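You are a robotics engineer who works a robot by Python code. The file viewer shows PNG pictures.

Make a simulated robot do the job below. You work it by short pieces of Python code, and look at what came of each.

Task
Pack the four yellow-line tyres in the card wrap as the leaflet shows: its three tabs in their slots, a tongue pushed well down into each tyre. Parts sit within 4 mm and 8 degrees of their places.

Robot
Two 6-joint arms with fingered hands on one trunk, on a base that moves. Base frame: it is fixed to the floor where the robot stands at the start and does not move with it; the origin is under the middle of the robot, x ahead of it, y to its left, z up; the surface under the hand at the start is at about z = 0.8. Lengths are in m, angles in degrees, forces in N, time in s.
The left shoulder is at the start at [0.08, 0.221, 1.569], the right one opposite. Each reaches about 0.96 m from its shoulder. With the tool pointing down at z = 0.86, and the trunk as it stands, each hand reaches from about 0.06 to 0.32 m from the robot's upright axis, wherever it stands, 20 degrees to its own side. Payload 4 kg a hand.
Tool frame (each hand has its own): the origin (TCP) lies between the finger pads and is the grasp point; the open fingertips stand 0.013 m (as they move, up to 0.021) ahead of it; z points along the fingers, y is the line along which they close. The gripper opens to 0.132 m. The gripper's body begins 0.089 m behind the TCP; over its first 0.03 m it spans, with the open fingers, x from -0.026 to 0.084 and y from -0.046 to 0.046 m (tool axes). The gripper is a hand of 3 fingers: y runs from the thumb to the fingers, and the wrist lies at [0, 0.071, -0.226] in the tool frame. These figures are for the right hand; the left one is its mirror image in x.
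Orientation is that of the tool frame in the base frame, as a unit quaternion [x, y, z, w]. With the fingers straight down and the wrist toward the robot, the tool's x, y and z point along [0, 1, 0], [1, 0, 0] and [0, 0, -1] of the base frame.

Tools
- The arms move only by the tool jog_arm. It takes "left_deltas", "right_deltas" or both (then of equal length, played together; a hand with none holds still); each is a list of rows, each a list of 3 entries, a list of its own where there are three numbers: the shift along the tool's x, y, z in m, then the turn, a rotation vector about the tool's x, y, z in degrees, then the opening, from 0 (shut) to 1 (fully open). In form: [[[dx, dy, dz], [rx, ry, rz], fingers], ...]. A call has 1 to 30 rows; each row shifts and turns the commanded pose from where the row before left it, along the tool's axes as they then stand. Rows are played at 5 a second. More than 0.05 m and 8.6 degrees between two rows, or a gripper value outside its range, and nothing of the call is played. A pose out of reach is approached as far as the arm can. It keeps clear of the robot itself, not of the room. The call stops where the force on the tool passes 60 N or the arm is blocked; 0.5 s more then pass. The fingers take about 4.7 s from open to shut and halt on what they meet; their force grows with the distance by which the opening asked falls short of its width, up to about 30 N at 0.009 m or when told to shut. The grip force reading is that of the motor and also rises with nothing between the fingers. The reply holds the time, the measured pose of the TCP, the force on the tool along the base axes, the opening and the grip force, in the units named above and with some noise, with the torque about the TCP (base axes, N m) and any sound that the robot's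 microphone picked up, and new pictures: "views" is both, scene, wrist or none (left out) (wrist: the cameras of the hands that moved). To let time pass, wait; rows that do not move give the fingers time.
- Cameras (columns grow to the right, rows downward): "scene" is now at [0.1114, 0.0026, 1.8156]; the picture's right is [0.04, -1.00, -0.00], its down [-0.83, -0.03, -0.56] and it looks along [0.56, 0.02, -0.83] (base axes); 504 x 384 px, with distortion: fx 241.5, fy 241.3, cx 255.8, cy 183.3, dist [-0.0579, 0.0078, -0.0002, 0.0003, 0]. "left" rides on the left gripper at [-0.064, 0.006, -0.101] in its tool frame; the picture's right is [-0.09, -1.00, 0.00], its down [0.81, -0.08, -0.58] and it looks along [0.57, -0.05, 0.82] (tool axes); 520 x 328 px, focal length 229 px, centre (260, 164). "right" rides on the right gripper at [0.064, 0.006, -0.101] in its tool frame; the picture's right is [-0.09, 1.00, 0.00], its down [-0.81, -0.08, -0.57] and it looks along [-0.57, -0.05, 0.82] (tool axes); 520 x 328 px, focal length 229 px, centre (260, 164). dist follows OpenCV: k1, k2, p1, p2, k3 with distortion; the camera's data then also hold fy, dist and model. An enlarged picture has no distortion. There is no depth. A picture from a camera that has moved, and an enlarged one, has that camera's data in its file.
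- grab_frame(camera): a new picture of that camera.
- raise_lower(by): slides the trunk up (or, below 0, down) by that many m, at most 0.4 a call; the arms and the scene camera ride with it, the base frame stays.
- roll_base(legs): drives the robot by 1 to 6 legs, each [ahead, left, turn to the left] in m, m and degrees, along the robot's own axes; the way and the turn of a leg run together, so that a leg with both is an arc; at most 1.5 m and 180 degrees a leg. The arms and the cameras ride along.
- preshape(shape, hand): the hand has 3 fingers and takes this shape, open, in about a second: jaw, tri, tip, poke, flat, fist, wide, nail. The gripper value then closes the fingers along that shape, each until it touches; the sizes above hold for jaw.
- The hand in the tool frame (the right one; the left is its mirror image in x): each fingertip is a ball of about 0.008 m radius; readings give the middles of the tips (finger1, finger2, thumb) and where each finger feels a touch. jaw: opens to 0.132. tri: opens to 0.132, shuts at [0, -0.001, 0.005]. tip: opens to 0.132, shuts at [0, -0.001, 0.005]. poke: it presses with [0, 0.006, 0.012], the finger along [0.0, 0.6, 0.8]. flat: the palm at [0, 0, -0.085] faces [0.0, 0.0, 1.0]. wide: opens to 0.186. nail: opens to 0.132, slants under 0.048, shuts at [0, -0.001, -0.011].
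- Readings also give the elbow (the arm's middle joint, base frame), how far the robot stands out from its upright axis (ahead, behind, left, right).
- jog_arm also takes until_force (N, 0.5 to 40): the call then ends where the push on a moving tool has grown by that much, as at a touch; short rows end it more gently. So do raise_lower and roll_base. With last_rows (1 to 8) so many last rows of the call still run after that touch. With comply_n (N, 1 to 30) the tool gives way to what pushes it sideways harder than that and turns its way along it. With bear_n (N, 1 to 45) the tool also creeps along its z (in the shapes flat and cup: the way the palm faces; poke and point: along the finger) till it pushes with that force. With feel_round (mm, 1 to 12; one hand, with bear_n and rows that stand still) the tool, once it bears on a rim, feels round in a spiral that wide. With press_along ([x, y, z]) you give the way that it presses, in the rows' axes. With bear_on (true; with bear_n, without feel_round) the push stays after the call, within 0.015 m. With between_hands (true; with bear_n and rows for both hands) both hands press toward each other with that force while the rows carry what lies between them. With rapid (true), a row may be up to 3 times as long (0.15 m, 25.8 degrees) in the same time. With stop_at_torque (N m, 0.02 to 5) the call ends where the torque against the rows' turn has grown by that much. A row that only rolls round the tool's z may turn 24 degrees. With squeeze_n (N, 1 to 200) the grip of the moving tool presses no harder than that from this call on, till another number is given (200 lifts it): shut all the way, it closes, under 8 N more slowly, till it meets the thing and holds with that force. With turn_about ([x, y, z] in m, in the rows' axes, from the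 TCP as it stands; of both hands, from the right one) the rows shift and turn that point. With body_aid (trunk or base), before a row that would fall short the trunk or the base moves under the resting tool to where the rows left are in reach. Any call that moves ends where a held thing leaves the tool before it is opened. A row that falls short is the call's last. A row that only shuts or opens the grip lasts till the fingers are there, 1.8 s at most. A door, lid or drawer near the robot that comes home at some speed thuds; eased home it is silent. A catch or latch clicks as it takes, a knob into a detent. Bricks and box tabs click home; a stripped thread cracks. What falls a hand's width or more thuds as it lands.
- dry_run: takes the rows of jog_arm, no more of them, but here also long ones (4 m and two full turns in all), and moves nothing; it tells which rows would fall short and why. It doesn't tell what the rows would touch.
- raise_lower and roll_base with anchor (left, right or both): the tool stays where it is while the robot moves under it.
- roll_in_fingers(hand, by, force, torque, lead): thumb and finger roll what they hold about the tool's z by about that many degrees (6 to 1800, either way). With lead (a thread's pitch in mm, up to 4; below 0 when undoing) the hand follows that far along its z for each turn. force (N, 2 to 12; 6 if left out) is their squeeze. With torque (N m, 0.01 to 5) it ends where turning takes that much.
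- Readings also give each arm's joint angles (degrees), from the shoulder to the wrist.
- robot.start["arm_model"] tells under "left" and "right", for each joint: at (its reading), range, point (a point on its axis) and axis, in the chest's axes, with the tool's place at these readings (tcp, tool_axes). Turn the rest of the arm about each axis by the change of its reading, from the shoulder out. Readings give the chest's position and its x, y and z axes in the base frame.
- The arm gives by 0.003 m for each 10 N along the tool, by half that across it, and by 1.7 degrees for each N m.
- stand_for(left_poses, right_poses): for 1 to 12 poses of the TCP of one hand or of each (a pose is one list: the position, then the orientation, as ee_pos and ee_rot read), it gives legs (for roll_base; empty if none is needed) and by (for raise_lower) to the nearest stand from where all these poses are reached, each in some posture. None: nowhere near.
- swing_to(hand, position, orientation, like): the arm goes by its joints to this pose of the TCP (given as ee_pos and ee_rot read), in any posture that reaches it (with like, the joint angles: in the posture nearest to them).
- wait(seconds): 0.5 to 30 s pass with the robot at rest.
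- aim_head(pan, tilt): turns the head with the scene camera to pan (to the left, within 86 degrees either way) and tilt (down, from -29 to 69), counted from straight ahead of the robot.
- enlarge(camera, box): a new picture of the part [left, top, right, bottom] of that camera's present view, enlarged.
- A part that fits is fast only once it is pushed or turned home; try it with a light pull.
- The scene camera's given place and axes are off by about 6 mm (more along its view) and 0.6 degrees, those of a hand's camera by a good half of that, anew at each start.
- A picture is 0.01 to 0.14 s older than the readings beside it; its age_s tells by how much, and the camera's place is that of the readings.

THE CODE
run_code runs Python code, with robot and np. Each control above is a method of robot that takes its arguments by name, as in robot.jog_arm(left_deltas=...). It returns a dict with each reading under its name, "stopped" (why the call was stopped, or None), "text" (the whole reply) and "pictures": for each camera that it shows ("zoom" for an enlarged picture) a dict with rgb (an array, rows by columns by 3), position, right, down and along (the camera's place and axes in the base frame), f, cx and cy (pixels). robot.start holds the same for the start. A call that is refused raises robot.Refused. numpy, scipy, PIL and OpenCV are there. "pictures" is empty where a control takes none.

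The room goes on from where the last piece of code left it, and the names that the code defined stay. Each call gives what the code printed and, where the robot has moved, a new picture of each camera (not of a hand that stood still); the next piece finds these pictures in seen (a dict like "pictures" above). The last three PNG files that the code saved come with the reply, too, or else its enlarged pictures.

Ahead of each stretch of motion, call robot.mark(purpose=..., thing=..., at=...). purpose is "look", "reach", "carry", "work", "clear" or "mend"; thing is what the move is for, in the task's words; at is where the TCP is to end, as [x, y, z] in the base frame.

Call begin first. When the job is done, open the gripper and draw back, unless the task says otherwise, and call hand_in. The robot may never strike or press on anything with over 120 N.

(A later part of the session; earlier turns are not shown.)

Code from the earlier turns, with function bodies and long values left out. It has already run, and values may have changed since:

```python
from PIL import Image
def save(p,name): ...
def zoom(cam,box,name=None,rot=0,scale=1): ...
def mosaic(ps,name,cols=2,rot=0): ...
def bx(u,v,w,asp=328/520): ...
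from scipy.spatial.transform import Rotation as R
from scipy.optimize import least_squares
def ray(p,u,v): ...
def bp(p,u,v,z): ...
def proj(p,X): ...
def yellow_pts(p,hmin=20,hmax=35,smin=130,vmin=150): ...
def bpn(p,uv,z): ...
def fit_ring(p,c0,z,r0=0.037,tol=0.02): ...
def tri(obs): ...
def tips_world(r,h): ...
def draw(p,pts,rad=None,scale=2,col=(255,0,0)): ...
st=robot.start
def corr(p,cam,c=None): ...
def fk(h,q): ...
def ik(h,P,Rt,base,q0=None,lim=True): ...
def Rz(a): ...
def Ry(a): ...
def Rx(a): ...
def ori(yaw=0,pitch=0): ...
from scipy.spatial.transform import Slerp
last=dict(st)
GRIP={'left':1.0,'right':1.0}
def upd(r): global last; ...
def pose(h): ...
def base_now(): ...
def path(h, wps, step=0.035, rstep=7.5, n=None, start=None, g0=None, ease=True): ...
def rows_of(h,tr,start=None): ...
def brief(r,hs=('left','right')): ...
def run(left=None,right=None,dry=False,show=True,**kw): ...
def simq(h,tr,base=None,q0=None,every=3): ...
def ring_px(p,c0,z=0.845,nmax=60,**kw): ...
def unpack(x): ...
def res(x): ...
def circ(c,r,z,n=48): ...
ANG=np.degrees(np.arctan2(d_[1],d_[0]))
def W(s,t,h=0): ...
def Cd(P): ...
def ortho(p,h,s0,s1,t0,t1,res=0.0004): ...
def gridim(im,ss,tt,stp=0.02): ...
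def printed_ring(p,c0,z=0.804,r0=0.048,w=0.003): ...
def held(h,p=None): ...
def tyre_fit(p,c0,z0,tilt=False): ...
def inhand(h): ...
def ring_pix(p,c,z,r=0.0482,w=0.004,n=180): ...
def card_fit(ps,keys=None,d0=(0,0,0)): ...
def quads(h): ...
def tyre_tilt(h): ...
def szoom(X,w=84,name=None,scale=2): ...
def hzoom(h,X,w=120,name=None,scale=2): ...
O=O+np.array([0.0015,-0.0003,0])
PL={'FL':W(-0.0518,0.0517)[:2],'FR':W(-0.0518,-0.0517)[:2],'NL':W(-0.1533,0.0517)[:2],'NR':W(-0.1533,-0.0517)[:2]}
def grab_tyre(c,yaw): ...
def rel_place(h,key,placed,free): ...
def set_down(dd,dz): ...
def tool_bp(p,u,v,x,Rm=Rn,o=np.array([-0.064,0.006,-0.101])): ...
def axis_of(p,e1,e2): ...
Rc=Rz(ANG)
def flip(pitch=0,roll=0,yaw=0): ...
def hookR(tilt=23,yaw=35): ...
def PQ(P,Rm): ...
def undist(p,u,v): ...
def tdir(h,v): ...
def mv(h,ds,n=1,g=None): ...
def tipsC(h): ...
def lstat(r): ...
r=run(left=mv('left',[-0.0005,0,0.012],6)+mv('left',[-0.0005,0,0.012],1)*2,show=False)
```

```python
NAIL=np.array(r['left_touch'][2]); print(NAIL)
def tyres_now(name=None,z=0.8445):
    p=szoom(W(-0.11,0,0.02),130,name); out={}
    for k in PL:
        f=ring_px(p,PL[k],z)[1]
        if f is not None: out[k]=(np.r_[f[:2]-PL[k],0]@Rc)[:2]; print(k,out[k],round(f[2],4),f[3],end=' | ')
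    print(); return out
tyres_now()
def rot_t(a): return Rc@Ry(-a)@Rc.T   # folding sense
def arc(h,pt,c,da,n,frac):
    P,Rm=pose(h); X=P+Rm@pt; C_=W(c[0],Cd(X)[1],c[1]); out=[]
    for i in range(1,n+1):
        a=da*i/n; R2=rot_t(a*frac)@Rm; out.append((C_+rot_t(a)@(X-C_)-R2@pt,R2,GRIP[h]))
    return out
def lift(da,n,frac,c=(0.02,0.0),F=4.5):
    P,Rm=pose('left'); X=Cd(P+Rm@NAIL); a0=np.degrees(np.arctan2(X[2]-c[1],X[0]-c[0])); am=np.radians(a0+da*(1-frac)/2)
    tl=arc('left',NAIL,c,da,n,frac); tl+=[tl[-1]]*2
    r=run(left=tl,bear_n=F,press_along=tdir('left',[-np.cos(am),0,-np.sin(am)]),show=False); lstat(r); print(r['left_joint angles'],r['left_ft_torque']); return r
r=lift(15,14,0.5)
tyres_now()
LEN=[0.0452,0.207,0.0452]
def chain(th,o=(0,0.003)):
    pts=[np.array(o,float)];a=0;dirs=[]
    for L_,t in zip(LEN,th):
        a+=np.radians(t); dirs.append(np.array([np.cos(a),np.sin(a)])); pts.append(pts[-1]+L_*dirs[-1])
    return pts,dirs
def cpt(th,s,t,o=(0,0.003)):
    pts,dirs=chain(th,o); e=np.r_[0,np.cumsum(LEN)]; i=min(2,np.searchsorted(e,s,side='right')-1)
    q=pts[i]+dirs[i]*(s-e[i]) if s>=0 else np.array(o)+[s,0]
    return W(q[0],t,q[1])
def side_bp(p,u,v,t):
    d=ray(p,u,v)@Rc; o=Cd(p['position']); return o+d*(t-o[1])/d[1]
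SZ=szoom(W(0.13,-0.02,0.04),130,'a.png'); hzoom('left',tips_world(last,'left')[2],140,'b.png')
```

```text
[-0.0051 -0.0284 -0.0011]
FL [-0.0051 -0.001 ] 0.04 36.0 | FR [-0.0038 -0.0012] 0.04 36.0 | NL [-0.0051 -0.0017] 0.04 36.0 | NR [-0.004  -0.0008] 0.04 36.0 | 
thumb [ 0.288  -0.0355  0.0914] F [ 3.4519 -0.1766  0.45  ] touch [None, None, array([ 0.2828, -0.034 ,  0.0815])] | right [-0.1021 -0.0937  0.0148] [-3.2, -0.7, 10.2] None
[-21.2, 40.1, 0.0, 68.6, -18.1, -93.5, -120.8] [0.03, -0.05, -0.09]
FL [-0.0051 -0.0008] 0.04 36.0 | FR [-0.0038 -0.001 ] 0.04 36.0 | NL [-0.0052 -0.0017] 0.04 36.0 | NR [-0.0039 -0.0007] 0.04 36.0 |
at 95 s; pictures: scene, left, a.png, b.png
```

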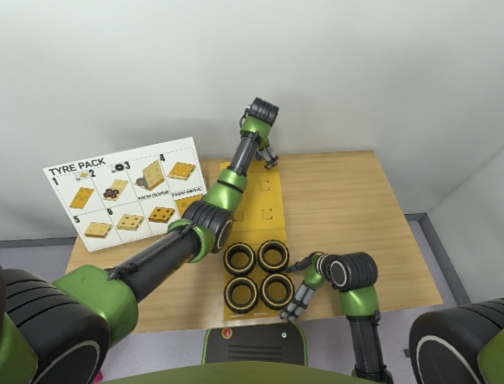

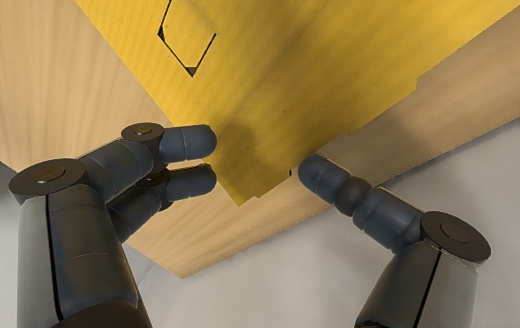

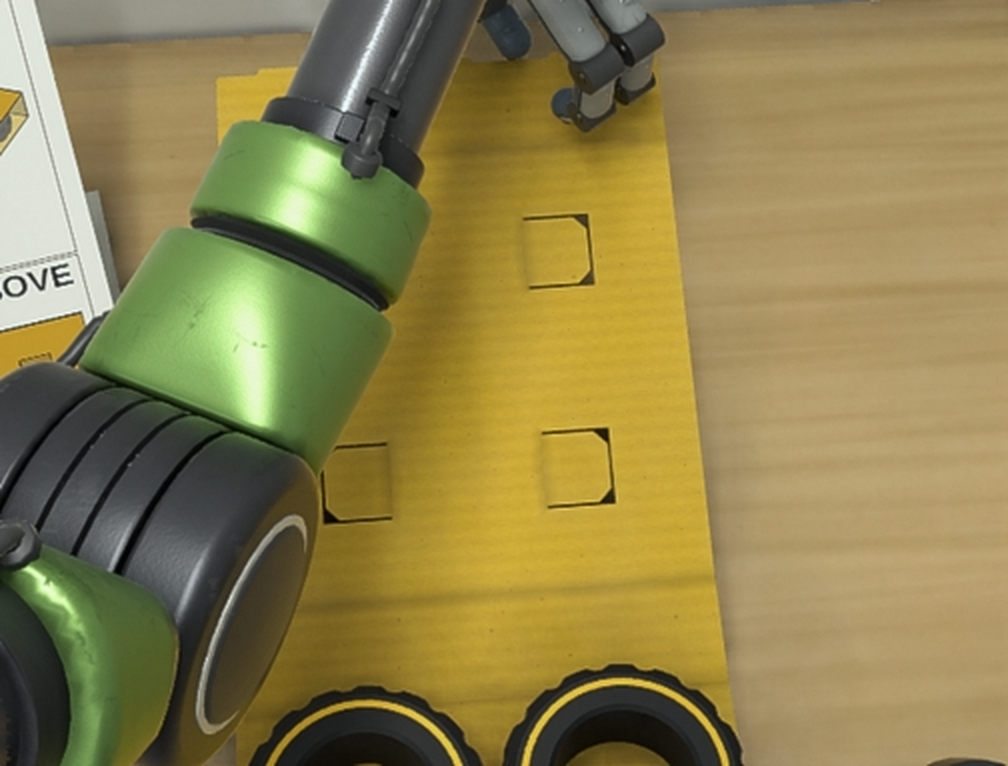

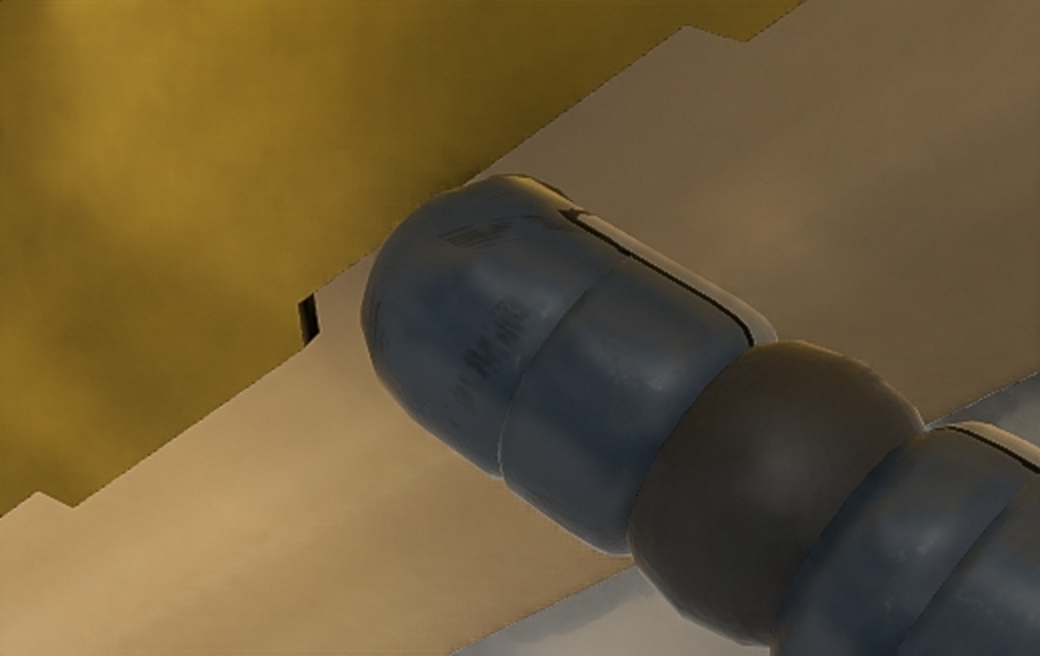

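```python
PL0={'FL':(-0.0518,0.0517),'FR':(-0.0518,-0.0517),'NL':(-0.1533,0.0517),'NR':(-0.1533,-0.0517)}
def shift_card(ds,dt,dang):
    global O,ANG,Rc,PL
    c=W(-0.1025+ds,dt); ANG+=dang; Rc=Rz(ANG); O=c+Rc@[0.1025,0,0]; PL={k:W(*v)[:2] for k,v in PL0.items()}
shift_card(-0.0045,-0.0008,0.15); tyres_now()
def fit_chain(obs,th0,free_o=False):
    def f(x):
        o=(x[3],0.003) if free_o else (0,0.003)
        return np.concatenate([proj(p,cpt(x[:3],s,t,o))[0]-np.array(uv)/2 for p,s,t,uv in obs]+[(x[:3]-th0)*0.01])
    s=least_squares(f,list(th0)+([0] if free_o else [])); print('angles',s.x,'rms px',np.sqrt(np.mean(s.fun**2))); return s.x
fit_chain([(SZ,0.2176,-0.0647,(588,213)),(SZ,0.183,-0.0647,(594,284)),(SZ,0.1158,-0.0647,(608,428)),(SZ,0.082,-0.0647,(616,503)),(SZ,0.082,0.0647,(324,523)),(SZ,0.2972,0.1055,(217,77))],np.array([8,8,2.]))
tl=arc('left',NAIL,(0.02,0),70,14,0.5); simq('left',tl,every=1)
tl=arc('left',NAIL,(0.02,0),28,14,0.5); q=run(left=tl,dry=True)
if 'every row is in reach' in q['text']:
    r=lift(28,22,0.5); tyres_now()
    SZ=szoom(W(0.1,-0.02,0.1),150,'a.png'); hzoom('left',tips_world(last,'left')[2],140,'b.png')
```

```text
FL [-0.0004 -0.0001] 0.04 36.0 | FR [ 0.0006 -0.0004] 0.04 36.0 | NL [-0.0005 -0.0008] 0.04 36.0 | NR [0.0004 0.0002] 0.04 36.0 | 
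angles [ 6.8371 11.0232 -3.1799] rms px 0.45945461402908766
   0 [ 1.066 -0.013  0.911] [ -22.   39.    0.   74.  -20.  -95. -121.] 0.0
   1 [ 1.055 -0.015  0.932] [ -23.   37.    0.   80.  -21.  -98. -121.] 0.0
   2 [ 1.043 -0.016  0.952] [ -25.   36.    0.   87.  -23. -101. -122.] 0.0
   3 [ 1.03  -0.018  0.971] [ -26.   34.    0.   93.  -25. -103. -123.] 0.0
   4 [ 1.014 -0.019  0.989] [ -27.   33.    0.   98.  -27. -105. -123.] 0.0
   5 [ 0.997 -0.021  1.006] [ -29.   31.    0.  104.  -30. -107. -124.] 0.0
   6 [ 0.979 -0.023  1.021] [ -31.   30.    0.  109.  -32. -109. -125.] 0.0
   7 [ 0.959 -0.026  1.034] [ -33.   28.    0.  114.  -35. -110. -126.] 0.0
   8 [ 0.938 -0.028  1.045] [ -36.   27.    0.  119.  -39. -111. -126.] 0.0
   9 [ 0.917 -0.03   1.055] [ -39.   25.    0.  123.  -42. -112. -127.] 0.0
   10 [ 0.894 -0.033  1.062] [ -42.   23.    0.  127.  -46. -113. -127.] 0.0
   11 [ 0.871 -0.036  1.068] [ -46.   21.    0.  131.  -51. -113. -127.] 0.0
   12 [ 0.848 -0.038  1.072] [ -50.   19.    0.  135.  -55. -113. -127.] 0.0
   13 [ 0.824 -0.041  1.073] [ -55.   17.    0.  137.  -60. -113. -126.] 0.0
14 rows: every row is in reach
left fingertips at the last pose, as now bent (base frame): [[0.972, -0.028, 1.009], [0.987, -0.046, 1.014], [1.024, -0.001, 1.008]]
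thumb [ 0.2121 -0.0379  0.2037] F [0.3546 0.0196 0.15  ] touch None | right [-0.0973 -0.0935  0.0149] [-2.1, -0.8, 10.1] None
[-28.6, 30.4, 0.0, 103.8, -29.0, -106.9, -123.8] [-0.03, -0.01, -0.03]
FL [-0.0004 -0.0003] 0.04 22.0 | FR [ 0.0007 -0.0005] 0.04 36.0 | NL [-0.0005 -0.0009] 0.04 36.0 | NR [0.0005 0.    ] 0.04 36.0 |
at 100 s; pictures: scene, left, a.png, b.png
```

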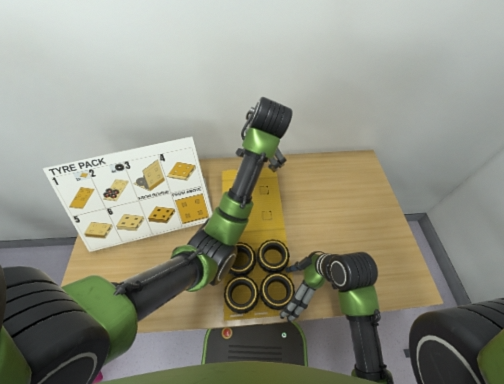

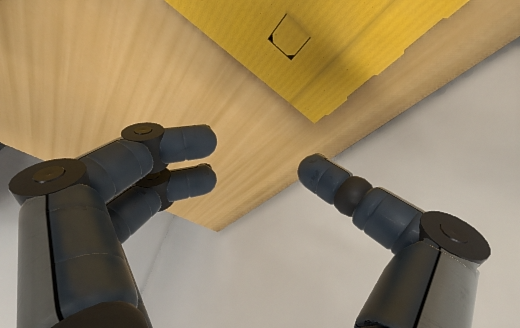

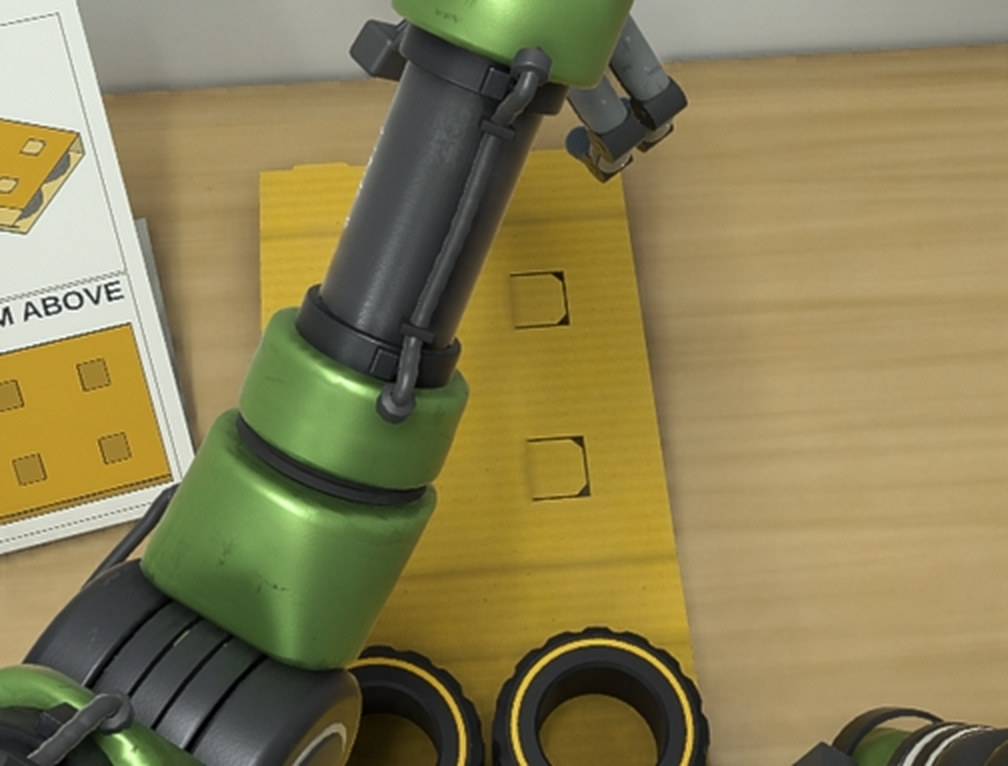

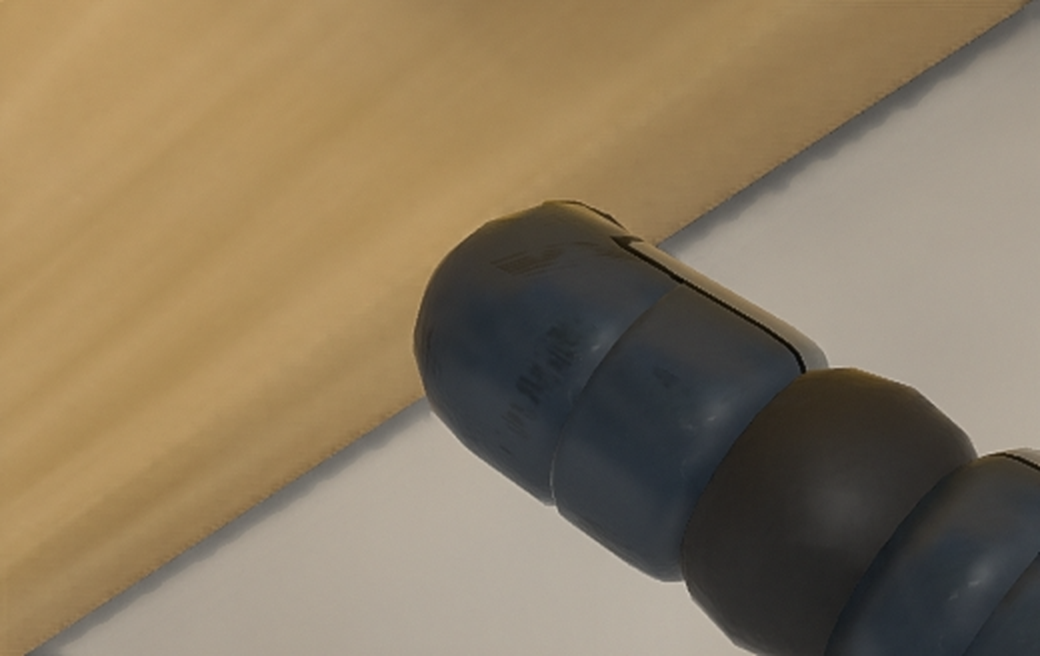

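```python
print(r['text'][:200], [k for k in r if k not in st])
print(r['text'][-400:])
th=fit_chain([(SZ,0.2176,-0.0647,(564,271)),(SZ,0.183,-0.0647,(569,324)),(SZ,0.1158,-0.0647,(584,435)),(SZ,0.082,-0.0647,(591,496)),(SZ,0.2972,0.1055,(259,171))],np.array([2,2,0.]))
print(chain(th)[0])
LZ=hzoom('left',W(0.25,-0.05,0.02),160,'a.png')
SZ2=szoom(W(0.15,-0.06,0.01),84,'b.png')
RZ=corr(zoom('right',[0,150,160,251],'c.png',scale=2),'right')
```

```text
time_s: 100.5
left_ee_pos: [0.9961, -0.0236, 0.9947]
left_ee_rot: [0.895, -0.431, 0.076, 0.085]
left_contact_force: [-0.2, 0.0, -0.2]
left_mean force: [0.35, 0.06, 0.15]
left_ft_torque: [-0.03, -0.01, ['left_mean force', 'right_mean force', 'right_still pressing with', 'right_touch', "left joints allow a turn about the tool's z of"]
-85.0, -146.6]
right_elbow: [0.3209, -0.2464, 0.9807]
left joints allow a turn about the tool's z of: [60.0, -10.0]
trunk travel left (down, up): [-0.567, 0.273]
robot x, y, heading: [0.4121, 0.0039, -0.0]
stands out: [0.651, 0.29, 0.317, 0.304]
chest position: [0.4143, -0.0007, 1.3139]
chest axes: [[1.0, -0.0011, -0.0008], [0.0011, 1.0, 0.0006], [0.0008, -0.0006, 1.0]]
head pan, tilt: [2.2, 55.8]
angles [1.5384 2.7548 0.392 ] rms px 0.44974132356696966
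[array([0.   , 0.003]), array([0.0452, 0.0042]), array([0.2516, 0.0197]), array([0.2967, 0.0234])]
at 100 s; pictures: a.png, b.png, c.png
```

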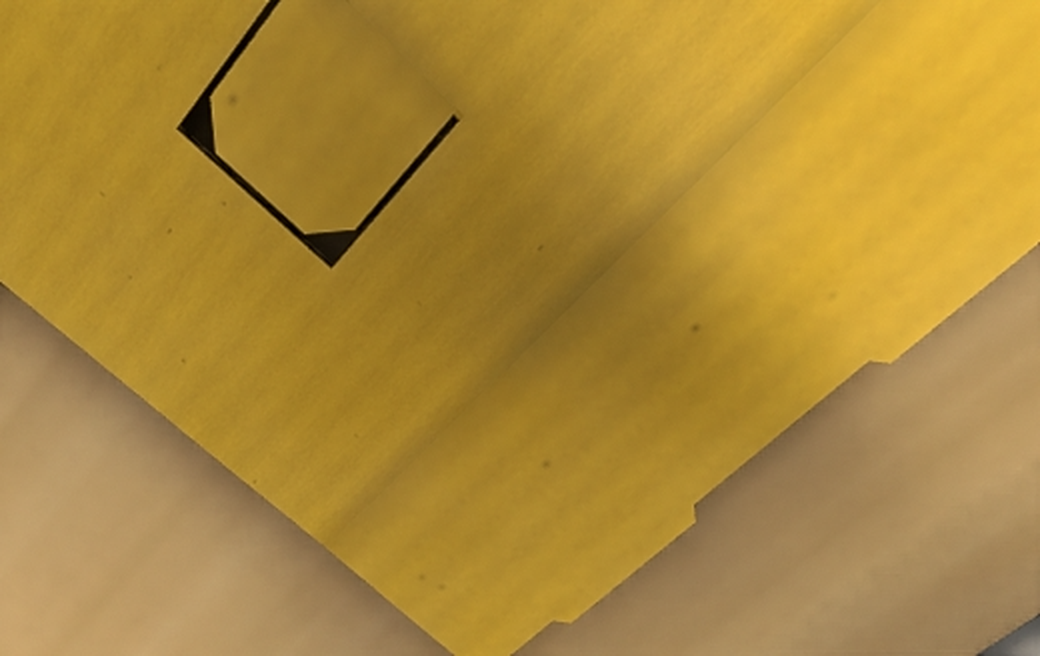

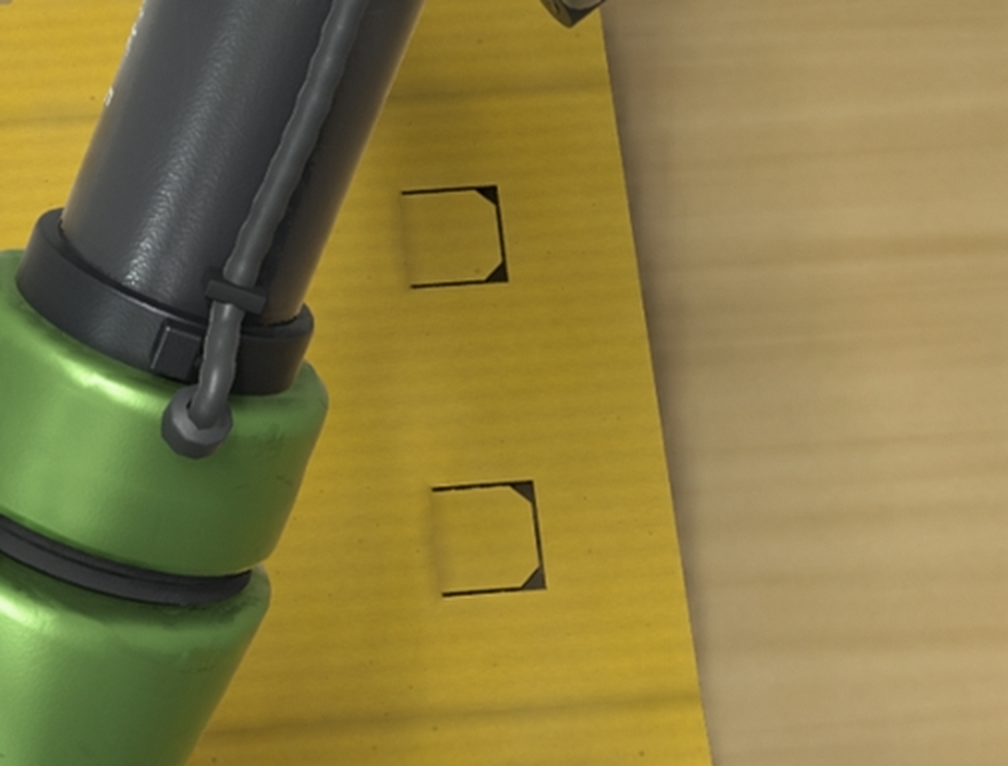

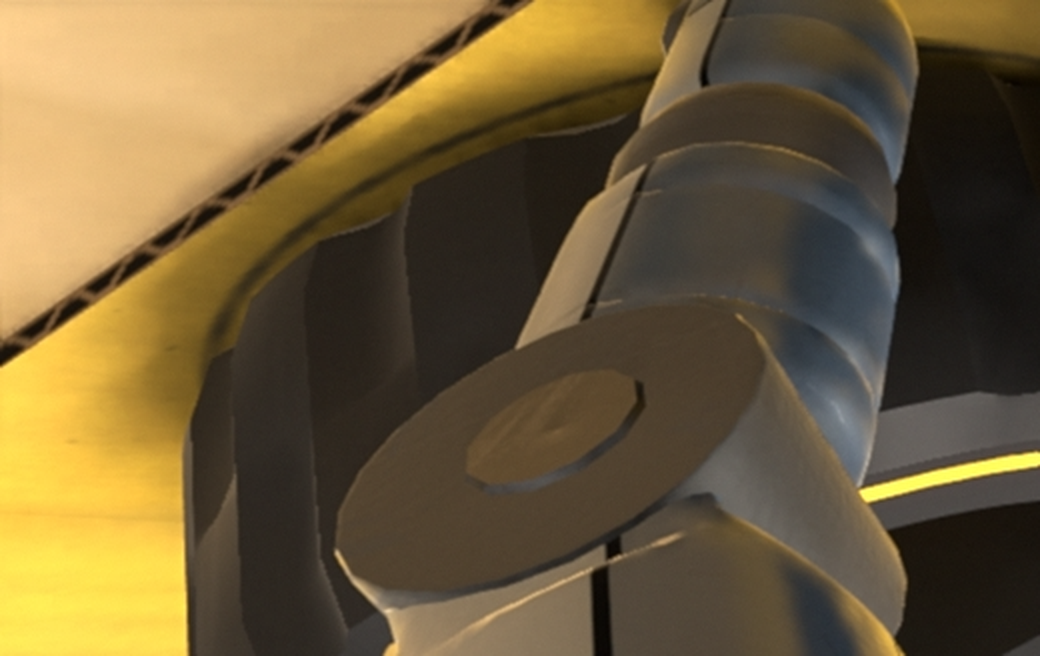

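```python
def on_panel(p,u,v,th,i):
    pts,dirs=chain(th); o=Cd(p['position']); d=ray(p,u,v)@Rc; n=np.array([-dirs[i][1],0,dirs[i][0]]); a=np.array([pts[i][0],0,pts[i][1]])
    X=o+d*((a-o)@n)/(d@n); return np.array([sum(LEN[:i])+(X-a)[[0,2]]@dirs[i],X[1]])
print([on_panel(LZ,u/2,v/2,th,1) for u,v in((332,267),(177,128),(520,355),(800,75),(695,505),(870,360),(890,362),(695,521))])
TH_N2=np.array([0,-0.0308,-0.0119]); RH2=hookR(27,42)
robot.mark(purpose='mend',thing='far edge of the card wrap, which slipped off the nail',at=list(W(0.288,-0.033,0.0135)-RH2@TH_N2))
tl=path('left',[(W(0.305,-0.03,0.07)-RH2@TH_N2,RH2,0.335),(W(0.312,-0.03,0.03)-RH2@TH_N2,RH2,0.335),(W(0.311,-0.03,0.0145)-RH2@TH_N2,RH2,0.335)],step=0.025,n=12)
q=run(left=tl,dry=True)
if 'every row is in reach' in q['text']:
    r=run(left=tl,show=False); lstat(r); print(tipsC('left'),r['left_fingertips'],r['stands out'])
    hzoom('left',tips_world(last,'left')[2],180,'a.png'); szoom(tips_world(last,'left')[2],60,'c.png')
```

```text
[array([ 0.2191, -0.0638]), array([ 0.1847, -0.064 ]), array([ 0.2542, -0.0533]), array([0.2535, 0.0032]), array([ 0.2987, -0.0515]), array([ 0.2983, -0.0157]), array([ 0.301 , -0.0138]), array([ 0.3012, -0.0536])]
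12 rows: every row is in reach
left fingertips at the last pose, as now bent (base frame): [[1.073, -0.014, 0.841], [1.091, -0.03, 0.841], [1.116, 0.017, 0.817]]
thumb [ 0.314  -0.0298  0.015 ] F [ 0.2558  0.4739 -0.7   ] touch None | right [-0.0966 -0.0954  0.0142] [-1.0, 0.2, 8.7] None
[[ 0.2649 -0.0572  0.0404]
 [ 0.2809 -0.0748  0.0399]
 [ 0.314  -0.0298  0.015 ]] [[-0.0119, 0.0301, -0.0102], [0.0119, 0.0297, -0.0097], [0.0006, -0.0303, -0.0124]] [0.769, 0.29, 0.31, 0.303]
at 103 s; pictures: scene, left, a.png, c.png
```

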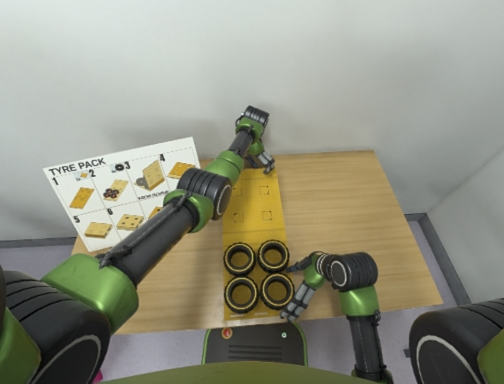

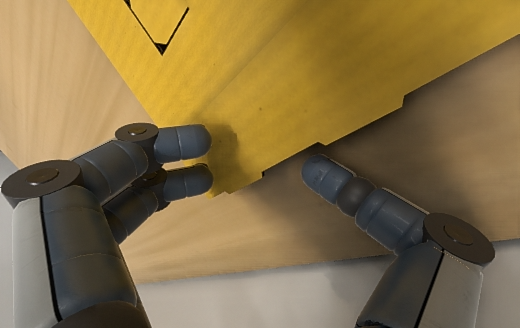

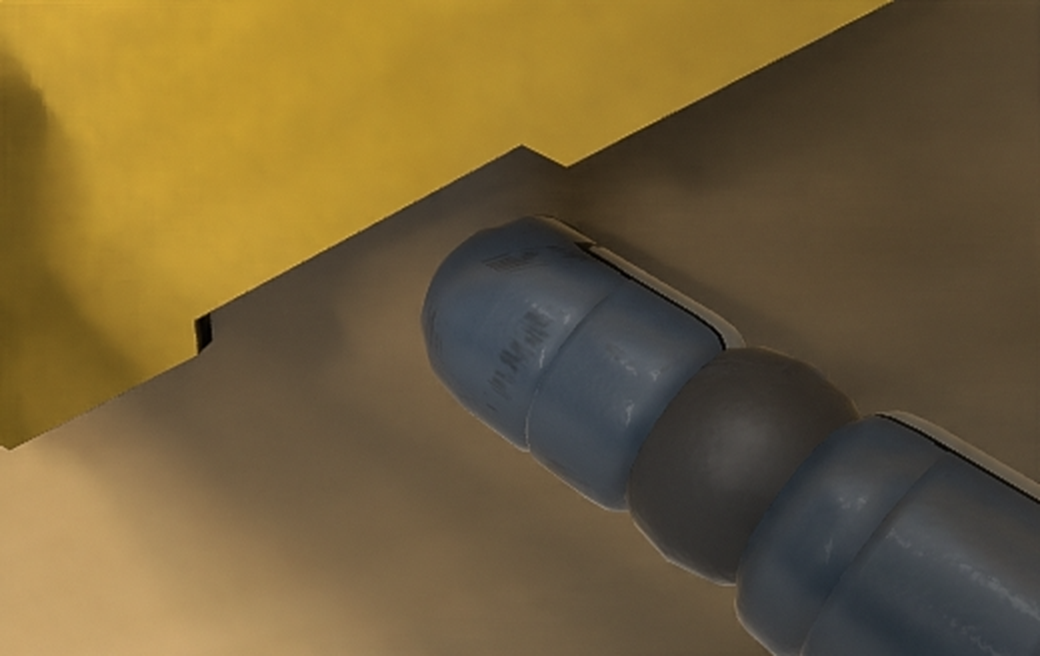

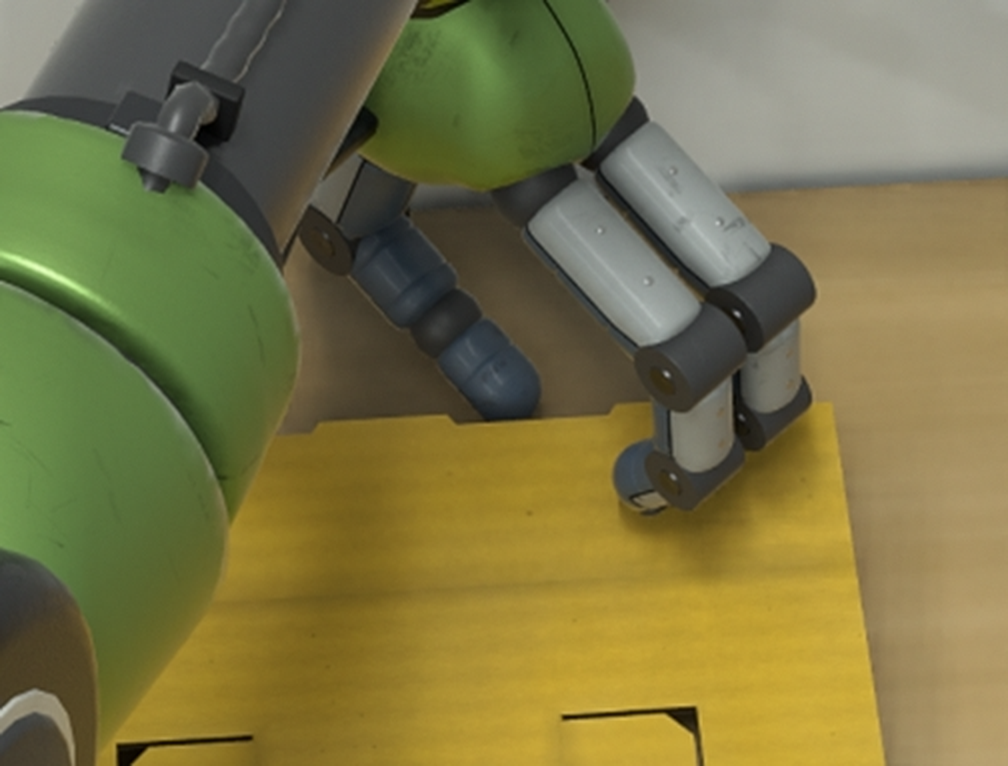

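```python
A_=hzoom('left',tips_world(last,'left')[2],180); B_=szoom(tips_world(last,'left')[2],60)
X,e=tri([(A_,522/2,146/2),(B_,455/2,423/2)]); print(Cd(X),e)
X2,e=tri([(A_,196/2,320/2),(B_,610/2,414/2)]); print(Cd(X2),e)
assert Cd(X)[2]>0.019
def pol(a,rad,t=-0.033,c=(0.02,0.0),off=0.009):
    a=np.radians(a); return W(c[0]+rad*np.cos(a)+off*np.sin(a),t,c[1]+rad*np.sin(a)-off*np.cos(a))
robot.mark(purpose='work',thing='slide the thumb under the card wrap and fold up its back wall',at=list(W(0.08,-0.05,0.24)))
tl=path('left',[(W(0.306,-0.032,0.0128)-RH2@TH_N2,RH2,None),(W(0.285,-0.036,0.0128)-RH2@TH_N2,RH2,None)],step=0.006,ease=False)
r=run(left=tl,until_force=5,show=False); lstat(r)
hzoom('left',tips_world(last,'left')[2],180,'a.png')
if not r['stopped']:
    Ra=hookR(24,35)
    tl=path('left',[(pol(10,0.256,-0.036)-RH2@TH_N2,RH2,None),(pol(25,0.244,-0.035)-Ra@TH_N2,Ra,None)],step=0.012)
    r=run(left=tl,show=False); lstat(r)
    hzoom('left',tips_world(last,'left')[2],260,'b.png'); szoom(tips_world(last,'left')[2],84,'c.png')
```

```text
[ 0.2984 -0.0172  0.021 ] [np.float64(0.0002238591670660444), np.float64(0.00022385916706601586)]
[ 0.2985 -0.0536  0.0206] [np.float64(0.00018192136042950003), np.float64(0.00018192136042965992)]
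thumb [ 0.2846 -0.0361  0.0134] F [ 0.4317  0.2523 -0.6   ] touch [None, None, array([ 0.2988, -0.0135,  0.0323])] | right [-0.0964 -0.0953  0.014 ] [-1.8, -0.5, 11.4] None
thumb [ 0.2468 -0.0343  0.0979] F [0.5117 0.9477 0.1   ] touch [None, None, array([ 0.2722, -0.0121,  0.1233])] | right [-0.0954 -0.0955  0.0136] [-1.8, 0.0, 10.0] None
at 108 s; pictures: scene, left, a.png, b.png, c.png
```

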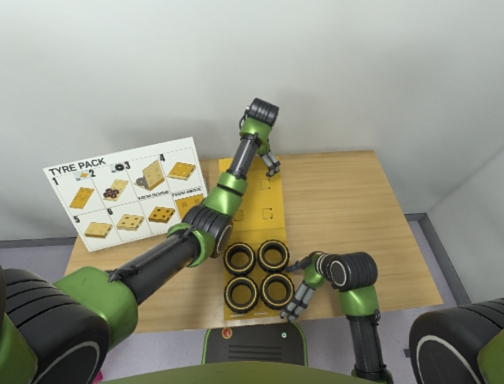

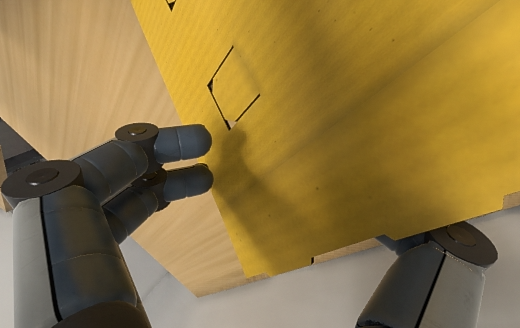

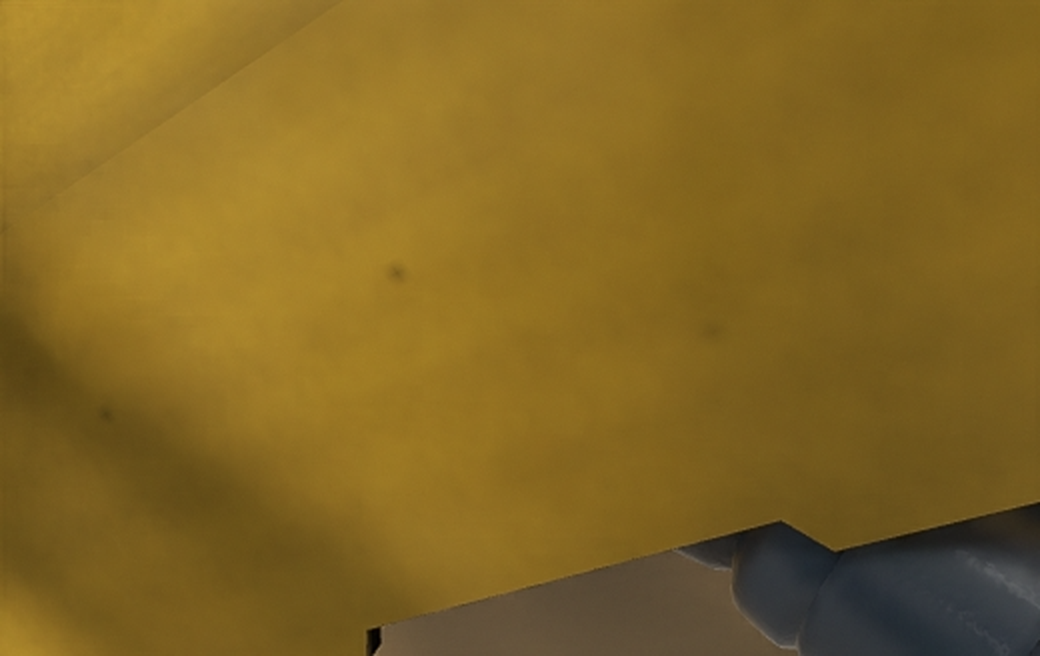

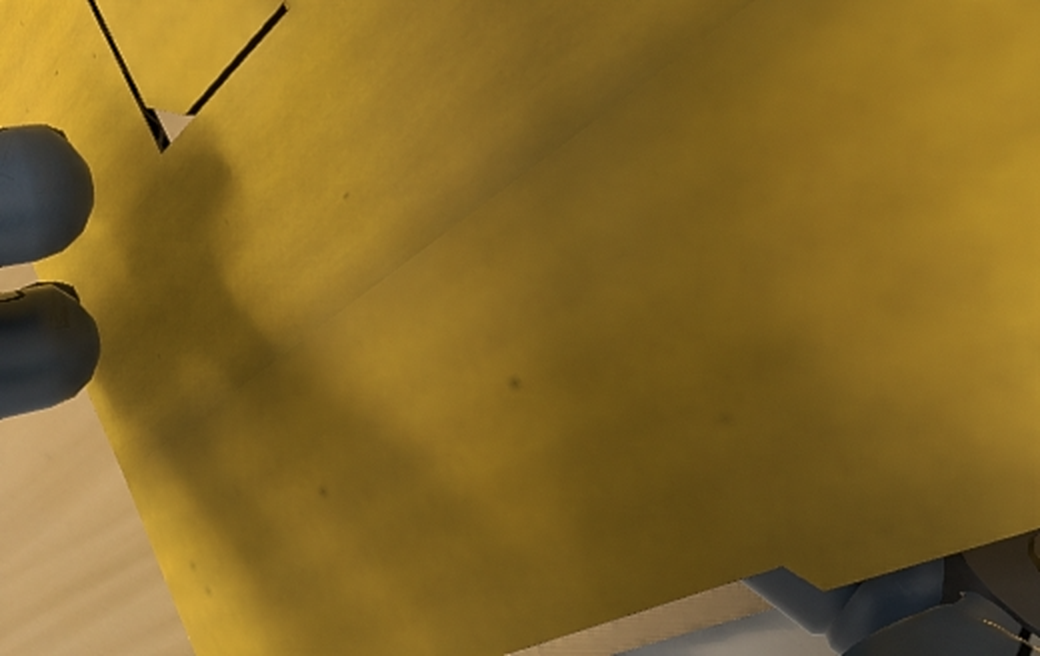

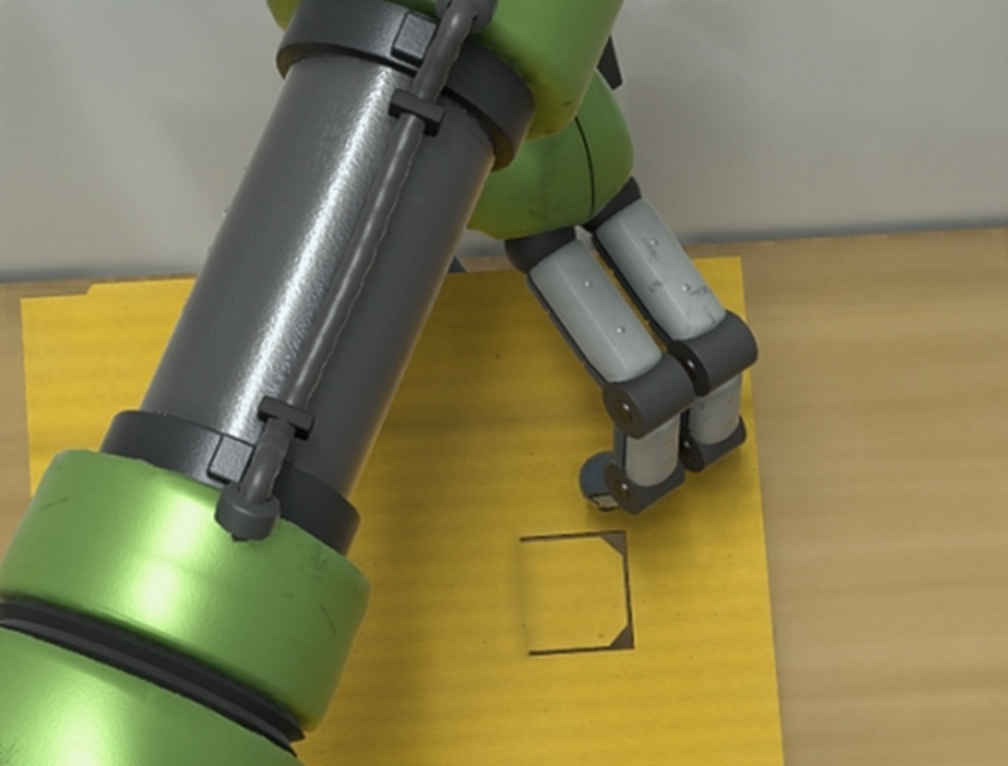

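```python
R25=pose('left')[1]
wps=[]
for a,rad,pt in ((40,0.241,9),(55,0.238,20),(70,0.236,33)):
    Ra=rot_t(pt)@R25; wps.append((pol(a,rad,-0.033)-Ra@TH_N2,Ra,None))
tl=path('left',wps,step=0.016); simq('left',tl)
q=run(left=tl,dry=True)
if 'every row is in reach' in q['text']:
    r=run(left=tl+[tl[-1]]*2,show=False); lstat(r); tyres_now()
    LZ=corr(robot.grab_frame(camera='left')['pictures']['left'],'left'); Image.fromarray(LZ['rgb']).resize((1040,656),Image.BICUBIC).save('a.png'); SZ=szoom(W(0.05,-0.02,0.12),220,'c.png')
```

```text
0 [ 1.025 -0.017  0.904] [ -22.   39.    0.   73.  -15. -104. -121.] 0.0
   3 [ 0.999 -0.02   0.938] [ -25.   34.    0.   89.  -20. -108. -122.] 0.0
   6 [ 0.965 -0.023  0.97 ] [ -29.   28.    0.  103.  -26. -111. -122.] 0.0
   9 [ 0.925 -0.028  0.994] [ -35.   22.    0.  117.  -35. -110. -122.] 0.0
   12 [ 0.894 -0.032  1.006] [ -41.   17.    0.  125.  -42. -109. -121.] 0.0
13 rows: every row is in reach
left fingertips at the last pose, as now bent (base frame): [[0.86, -0.04, 1.008], [0.873, -0.058, 1.016], [0.914, -0.011, 1.018]]
thumb [ 0.1078 -0.0341  0.2184] F [ 0.7371 -0.1553 -0.56  ] touch [None, None, array([ 0.0995, -0.0343,  0.2203])] | right [-0.0964 -0.0946  0.0137] [-1.5, -0.7, 11.1] None
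FL [0.0005 0.0012] 0.0415 8.0 | FR [ 0.001  -0.0003] 0.04 36.0 | NL [-0.0005 -0.0009] 0.04 23.0 | NR [0.0007 0.0001] 0.04 36.0 |
at 111 s; pictures: scene, left, a.png, c.png
```

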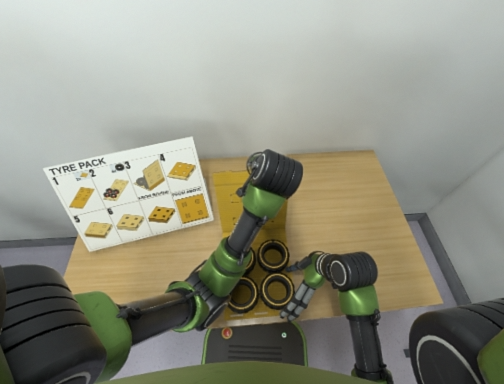

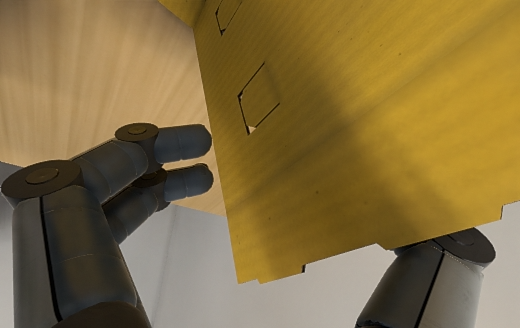

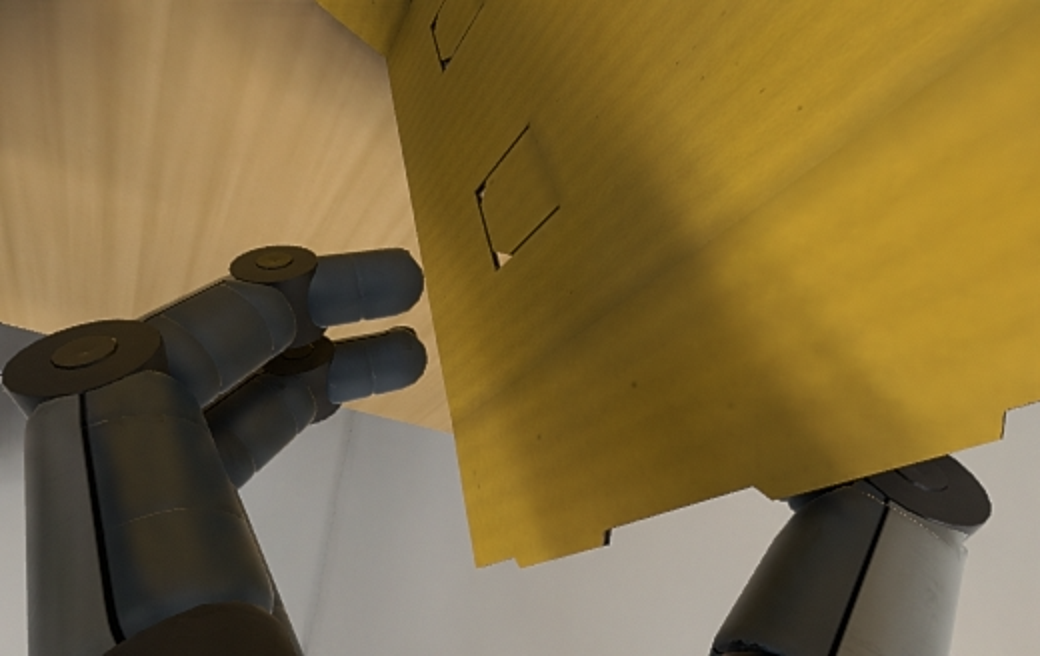

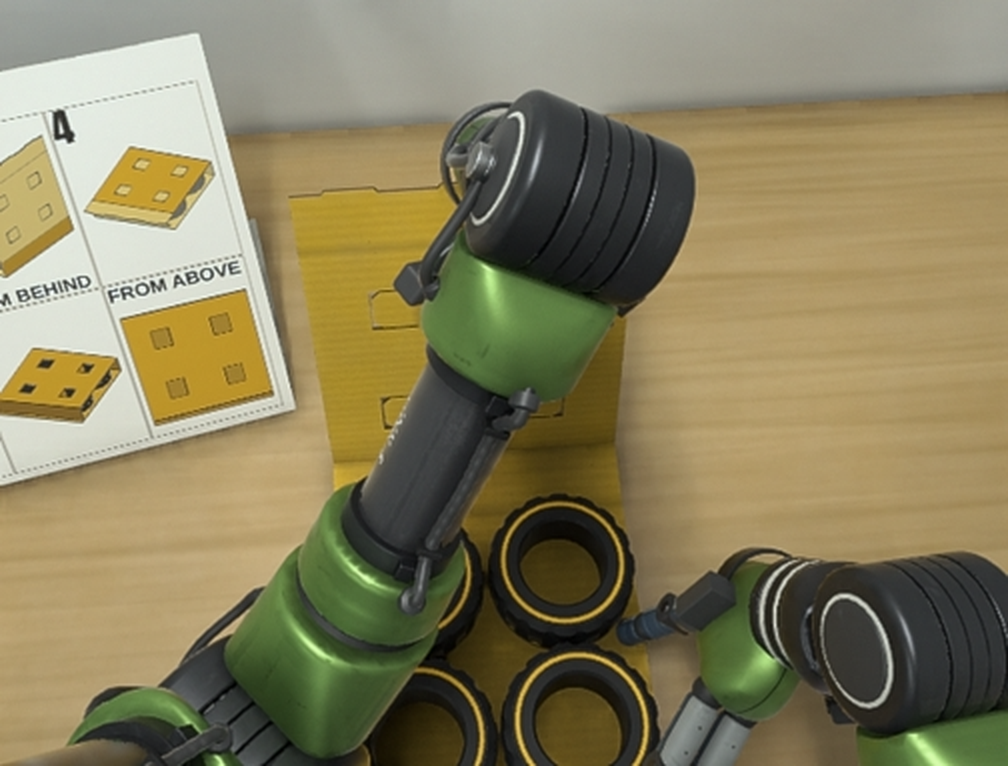

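```python
LEN=[0.0455,0.2075,0.0448]
th=fit_chain([(LZ,0.2183,-0.0647,(497,269)),(LZ,0.184,-0.0647,(476,191)),(LZ,0.1163,-0.0647,(443,71)),(LZ,0.0455,-0.1055,(386,56)),(LZ,0.2978,-0.1055,(476,568)),(LZ,0.2978,-0.017,(755,486)),(SZ,0.2978,0.1055,(289,198)),(SZ,0.0455,0.1055,(332,463)),(SZ,0.0455,-0.1055,(615,443))],np.array([30,40,0.])); print(chain(th)[0])
robot.mark(purpose='work',thing='make room to swing the lid of the card wrap over',at=list(pose('left')[0]))
r=upd(robot.raise_lower(by=0.10,anchor='both')); lstat(r)
if not r['stopped']:
    r=upd(robot.roll_base(legs=[[-0.22,0,0]],anchor='both')); lstat(r)
brief(r); print(base_now()); tyres_now()
```

```text
angles [10.3961 65.0282 -1.3277] rms px 0.786310298897322
[array([0.   , 0.003]), array([0.0448, 0.0112]), array([0.097, 0.212]), array([0.1092, 0.2551])]
thumb [ 0.1062 -0.0331  0.2168] F [0.3666 0.5618 0.    ] touch [None, None, array([ 0.0984, -0.0328,  0.2179])] | right [-0.0951 -0.0939  0.0129] [-1.5, -0.4, 12.6] None
thumb [ 0.1097 -0.0347  0.2182] F [ 1.0893 -1.0312 -0.7   ] touch [None, None, array([ 0.1029, -0.0329,  0.2198])] | right [-0.0957 -0.0936  0.0122] [-0.4, 0.1, 9.5] None
t 119.5 stopped: None {}
  left {'ee_pos': [0.8951, -0.0324, 1.0048], 'ee_rot': [0.885, -0.437, 0.155, 0.04], 'contact_force': [1.2, -0.9, -0.7], 'ft_torque': [0.0, 0.0, 0.0], 'finger_gap': 0.0444, 'gripper_force': 0.1, 'touch': [None, None, [-0.0036, -0.0256, -0.0158]], 'joint angles': [-26.1, 32.8, 0.0, 79.6, -32.0, -77.7, -112.7]}
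  right {'ee_pos': [0.6532, -0.0881, 0.8468], 'ee_rot': [-0.587, 0.745, 0.313, 0.05], 'contact_force': [-0.4, 0.1, 9.5], 'still pressing with': 11, 'ft_torque': [-0.13, -0.68, 0.0], 'finger_gap': 0.1307, 'gripper_force': 0.0, 'touch': [None, None, [0.0049, -0.0823, 0.0093]], 'joint angles': [-3.6, -0.2, 0.0, 99.5, 18.2, -76.6, -154.2]}
(0.1938, 0.0004, -0.1, 1.4142)
FL [-0.0016  0.0009] 0.0401 11.0 | FR [-0.0003  0.0006] 0.04 36.0 | NL [-0.0018 -0.0001] 0.0401 26.0 | NR [-0.0006  0.0009] 0.04 29.0 |
at 120 s; pictures: scene, 279_zoom.png
```

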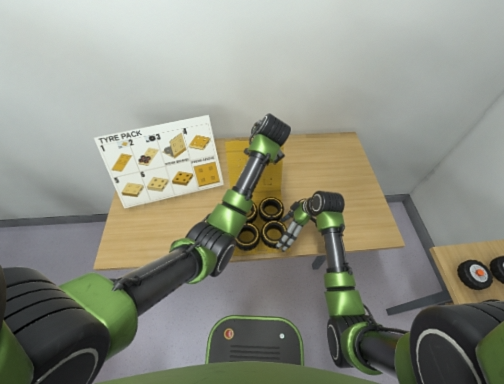

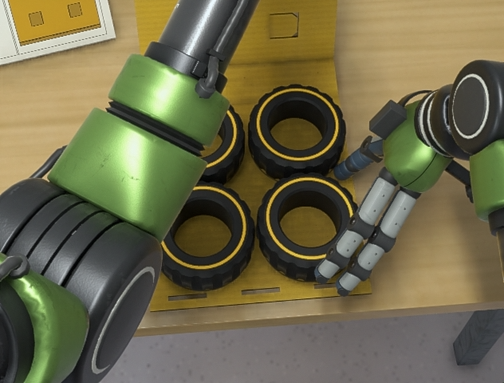

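```python
def thN(g): return np.array([0,-(0.0088+g*0.066),-0.0119])
c=tips_world(last,'left')[2]; P0_,R0_=pose('left'); Rp=flip(0,0,4)
sl=Slerp([0,1],R.from_matrix([R0_,Rp])); n=10; tl=[]
for i in range(1,n+1):
    f=i/n; g=0.335+(0.03-0.335)*f; Rm=sl(min(1,f*1.25)).as_matrix(); tl.append((c-Rm@thN(g),Rm,g))
tl.append((tl[-1][0],Rp,0.0))
q=run(left=tl,dry=True); assert 'every row is in reach' in q['text']
robot.mark(purpose='work',thing='pinch the end of the card wrap and fold up its back wall',at=list(W(-0.19,-0.033,0.14)))
r=run(left=tl,squeeze_n=8,show=False); lstat(r); print(r['left_finger_gap'],r['left_gripper_force'],r['left_fingertips'],r['left_joint angles'])
LZ=corr(robot.grab_frame(camera='left')['pictures']['left'],'left'); Image.fromarray(LZ['rgb']).resize((1040,656),Image.BICUBIC).save('a.png')
PIN=np.array([0,0,-0.011]); tl=arc('left',PIN,(0,0.003),80,16,0.75); simq('left',tl); run(left=tl,dry=True)
```

```text
11 rows: every row is in reach
left fingertips at the last pose, as now bent (base frame): [[0.872, -0.007, 1.016], [0.877, -0.031, 1.016], [0.935, -0.007, 1.018]]
thumb [ 0.1081 -0.0342  0.2201] F [ 1.0699 -0.3244  1.1   ] touch [array([ 0.0959, -0.0255,  0.215 ]), array([ 0.0961, -0.0504,  0.2124]), array([ 0.1008, -0.0343,  0.2216])] | right [-0.096  -0.0934  0.0123] [-3.4, 0.1, 10.1] None
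0.0057 7.9 [[-0.012, 0.0079, -0.0124], [0.0125, 0.0087, -0.0124], [0.0001, -0.0107, -0.0143]] [-23.7, 41.3, 0.0, 67.8, -21.9, -75.6, -146.5]
   0 [ 0.886 -0.015  1.014] [ -25.   37.    0.   76.  -24.  -76. -146.] 0.0
   3 [ 0.828 -0.022  1.027] [ -31.   24.    0.   96.  -34.  -76. -143.] 0.0
   6 [ 0.77  -0.029  1.025] [ -39.   13.    0.  108.  -46.  -72. -135.] 0.0
   9 [ 0.713 -0.035  1.007] [ -49.    2.    0.  112.  -63.  -67. -120.] 0.0
   12 [ 0.664 -0.041  0.975] [ -59.   -6.    0.  108.  -84.  -69. -100.] 0.0
   15 [ 0.624 -0.045  0.931] [ -67.   -8.    0.   96. -101.  -77.  -81.] 0.0
16 rows: every row is in reach
left fingertips at the last pose, as now bent (base frame): [[0.609, -0.036, 0.928], [0.612, -0.059, 0.929], [0.618, -0.045, 0.946]]
at 125 s; pictures: scene, left, a.png
```

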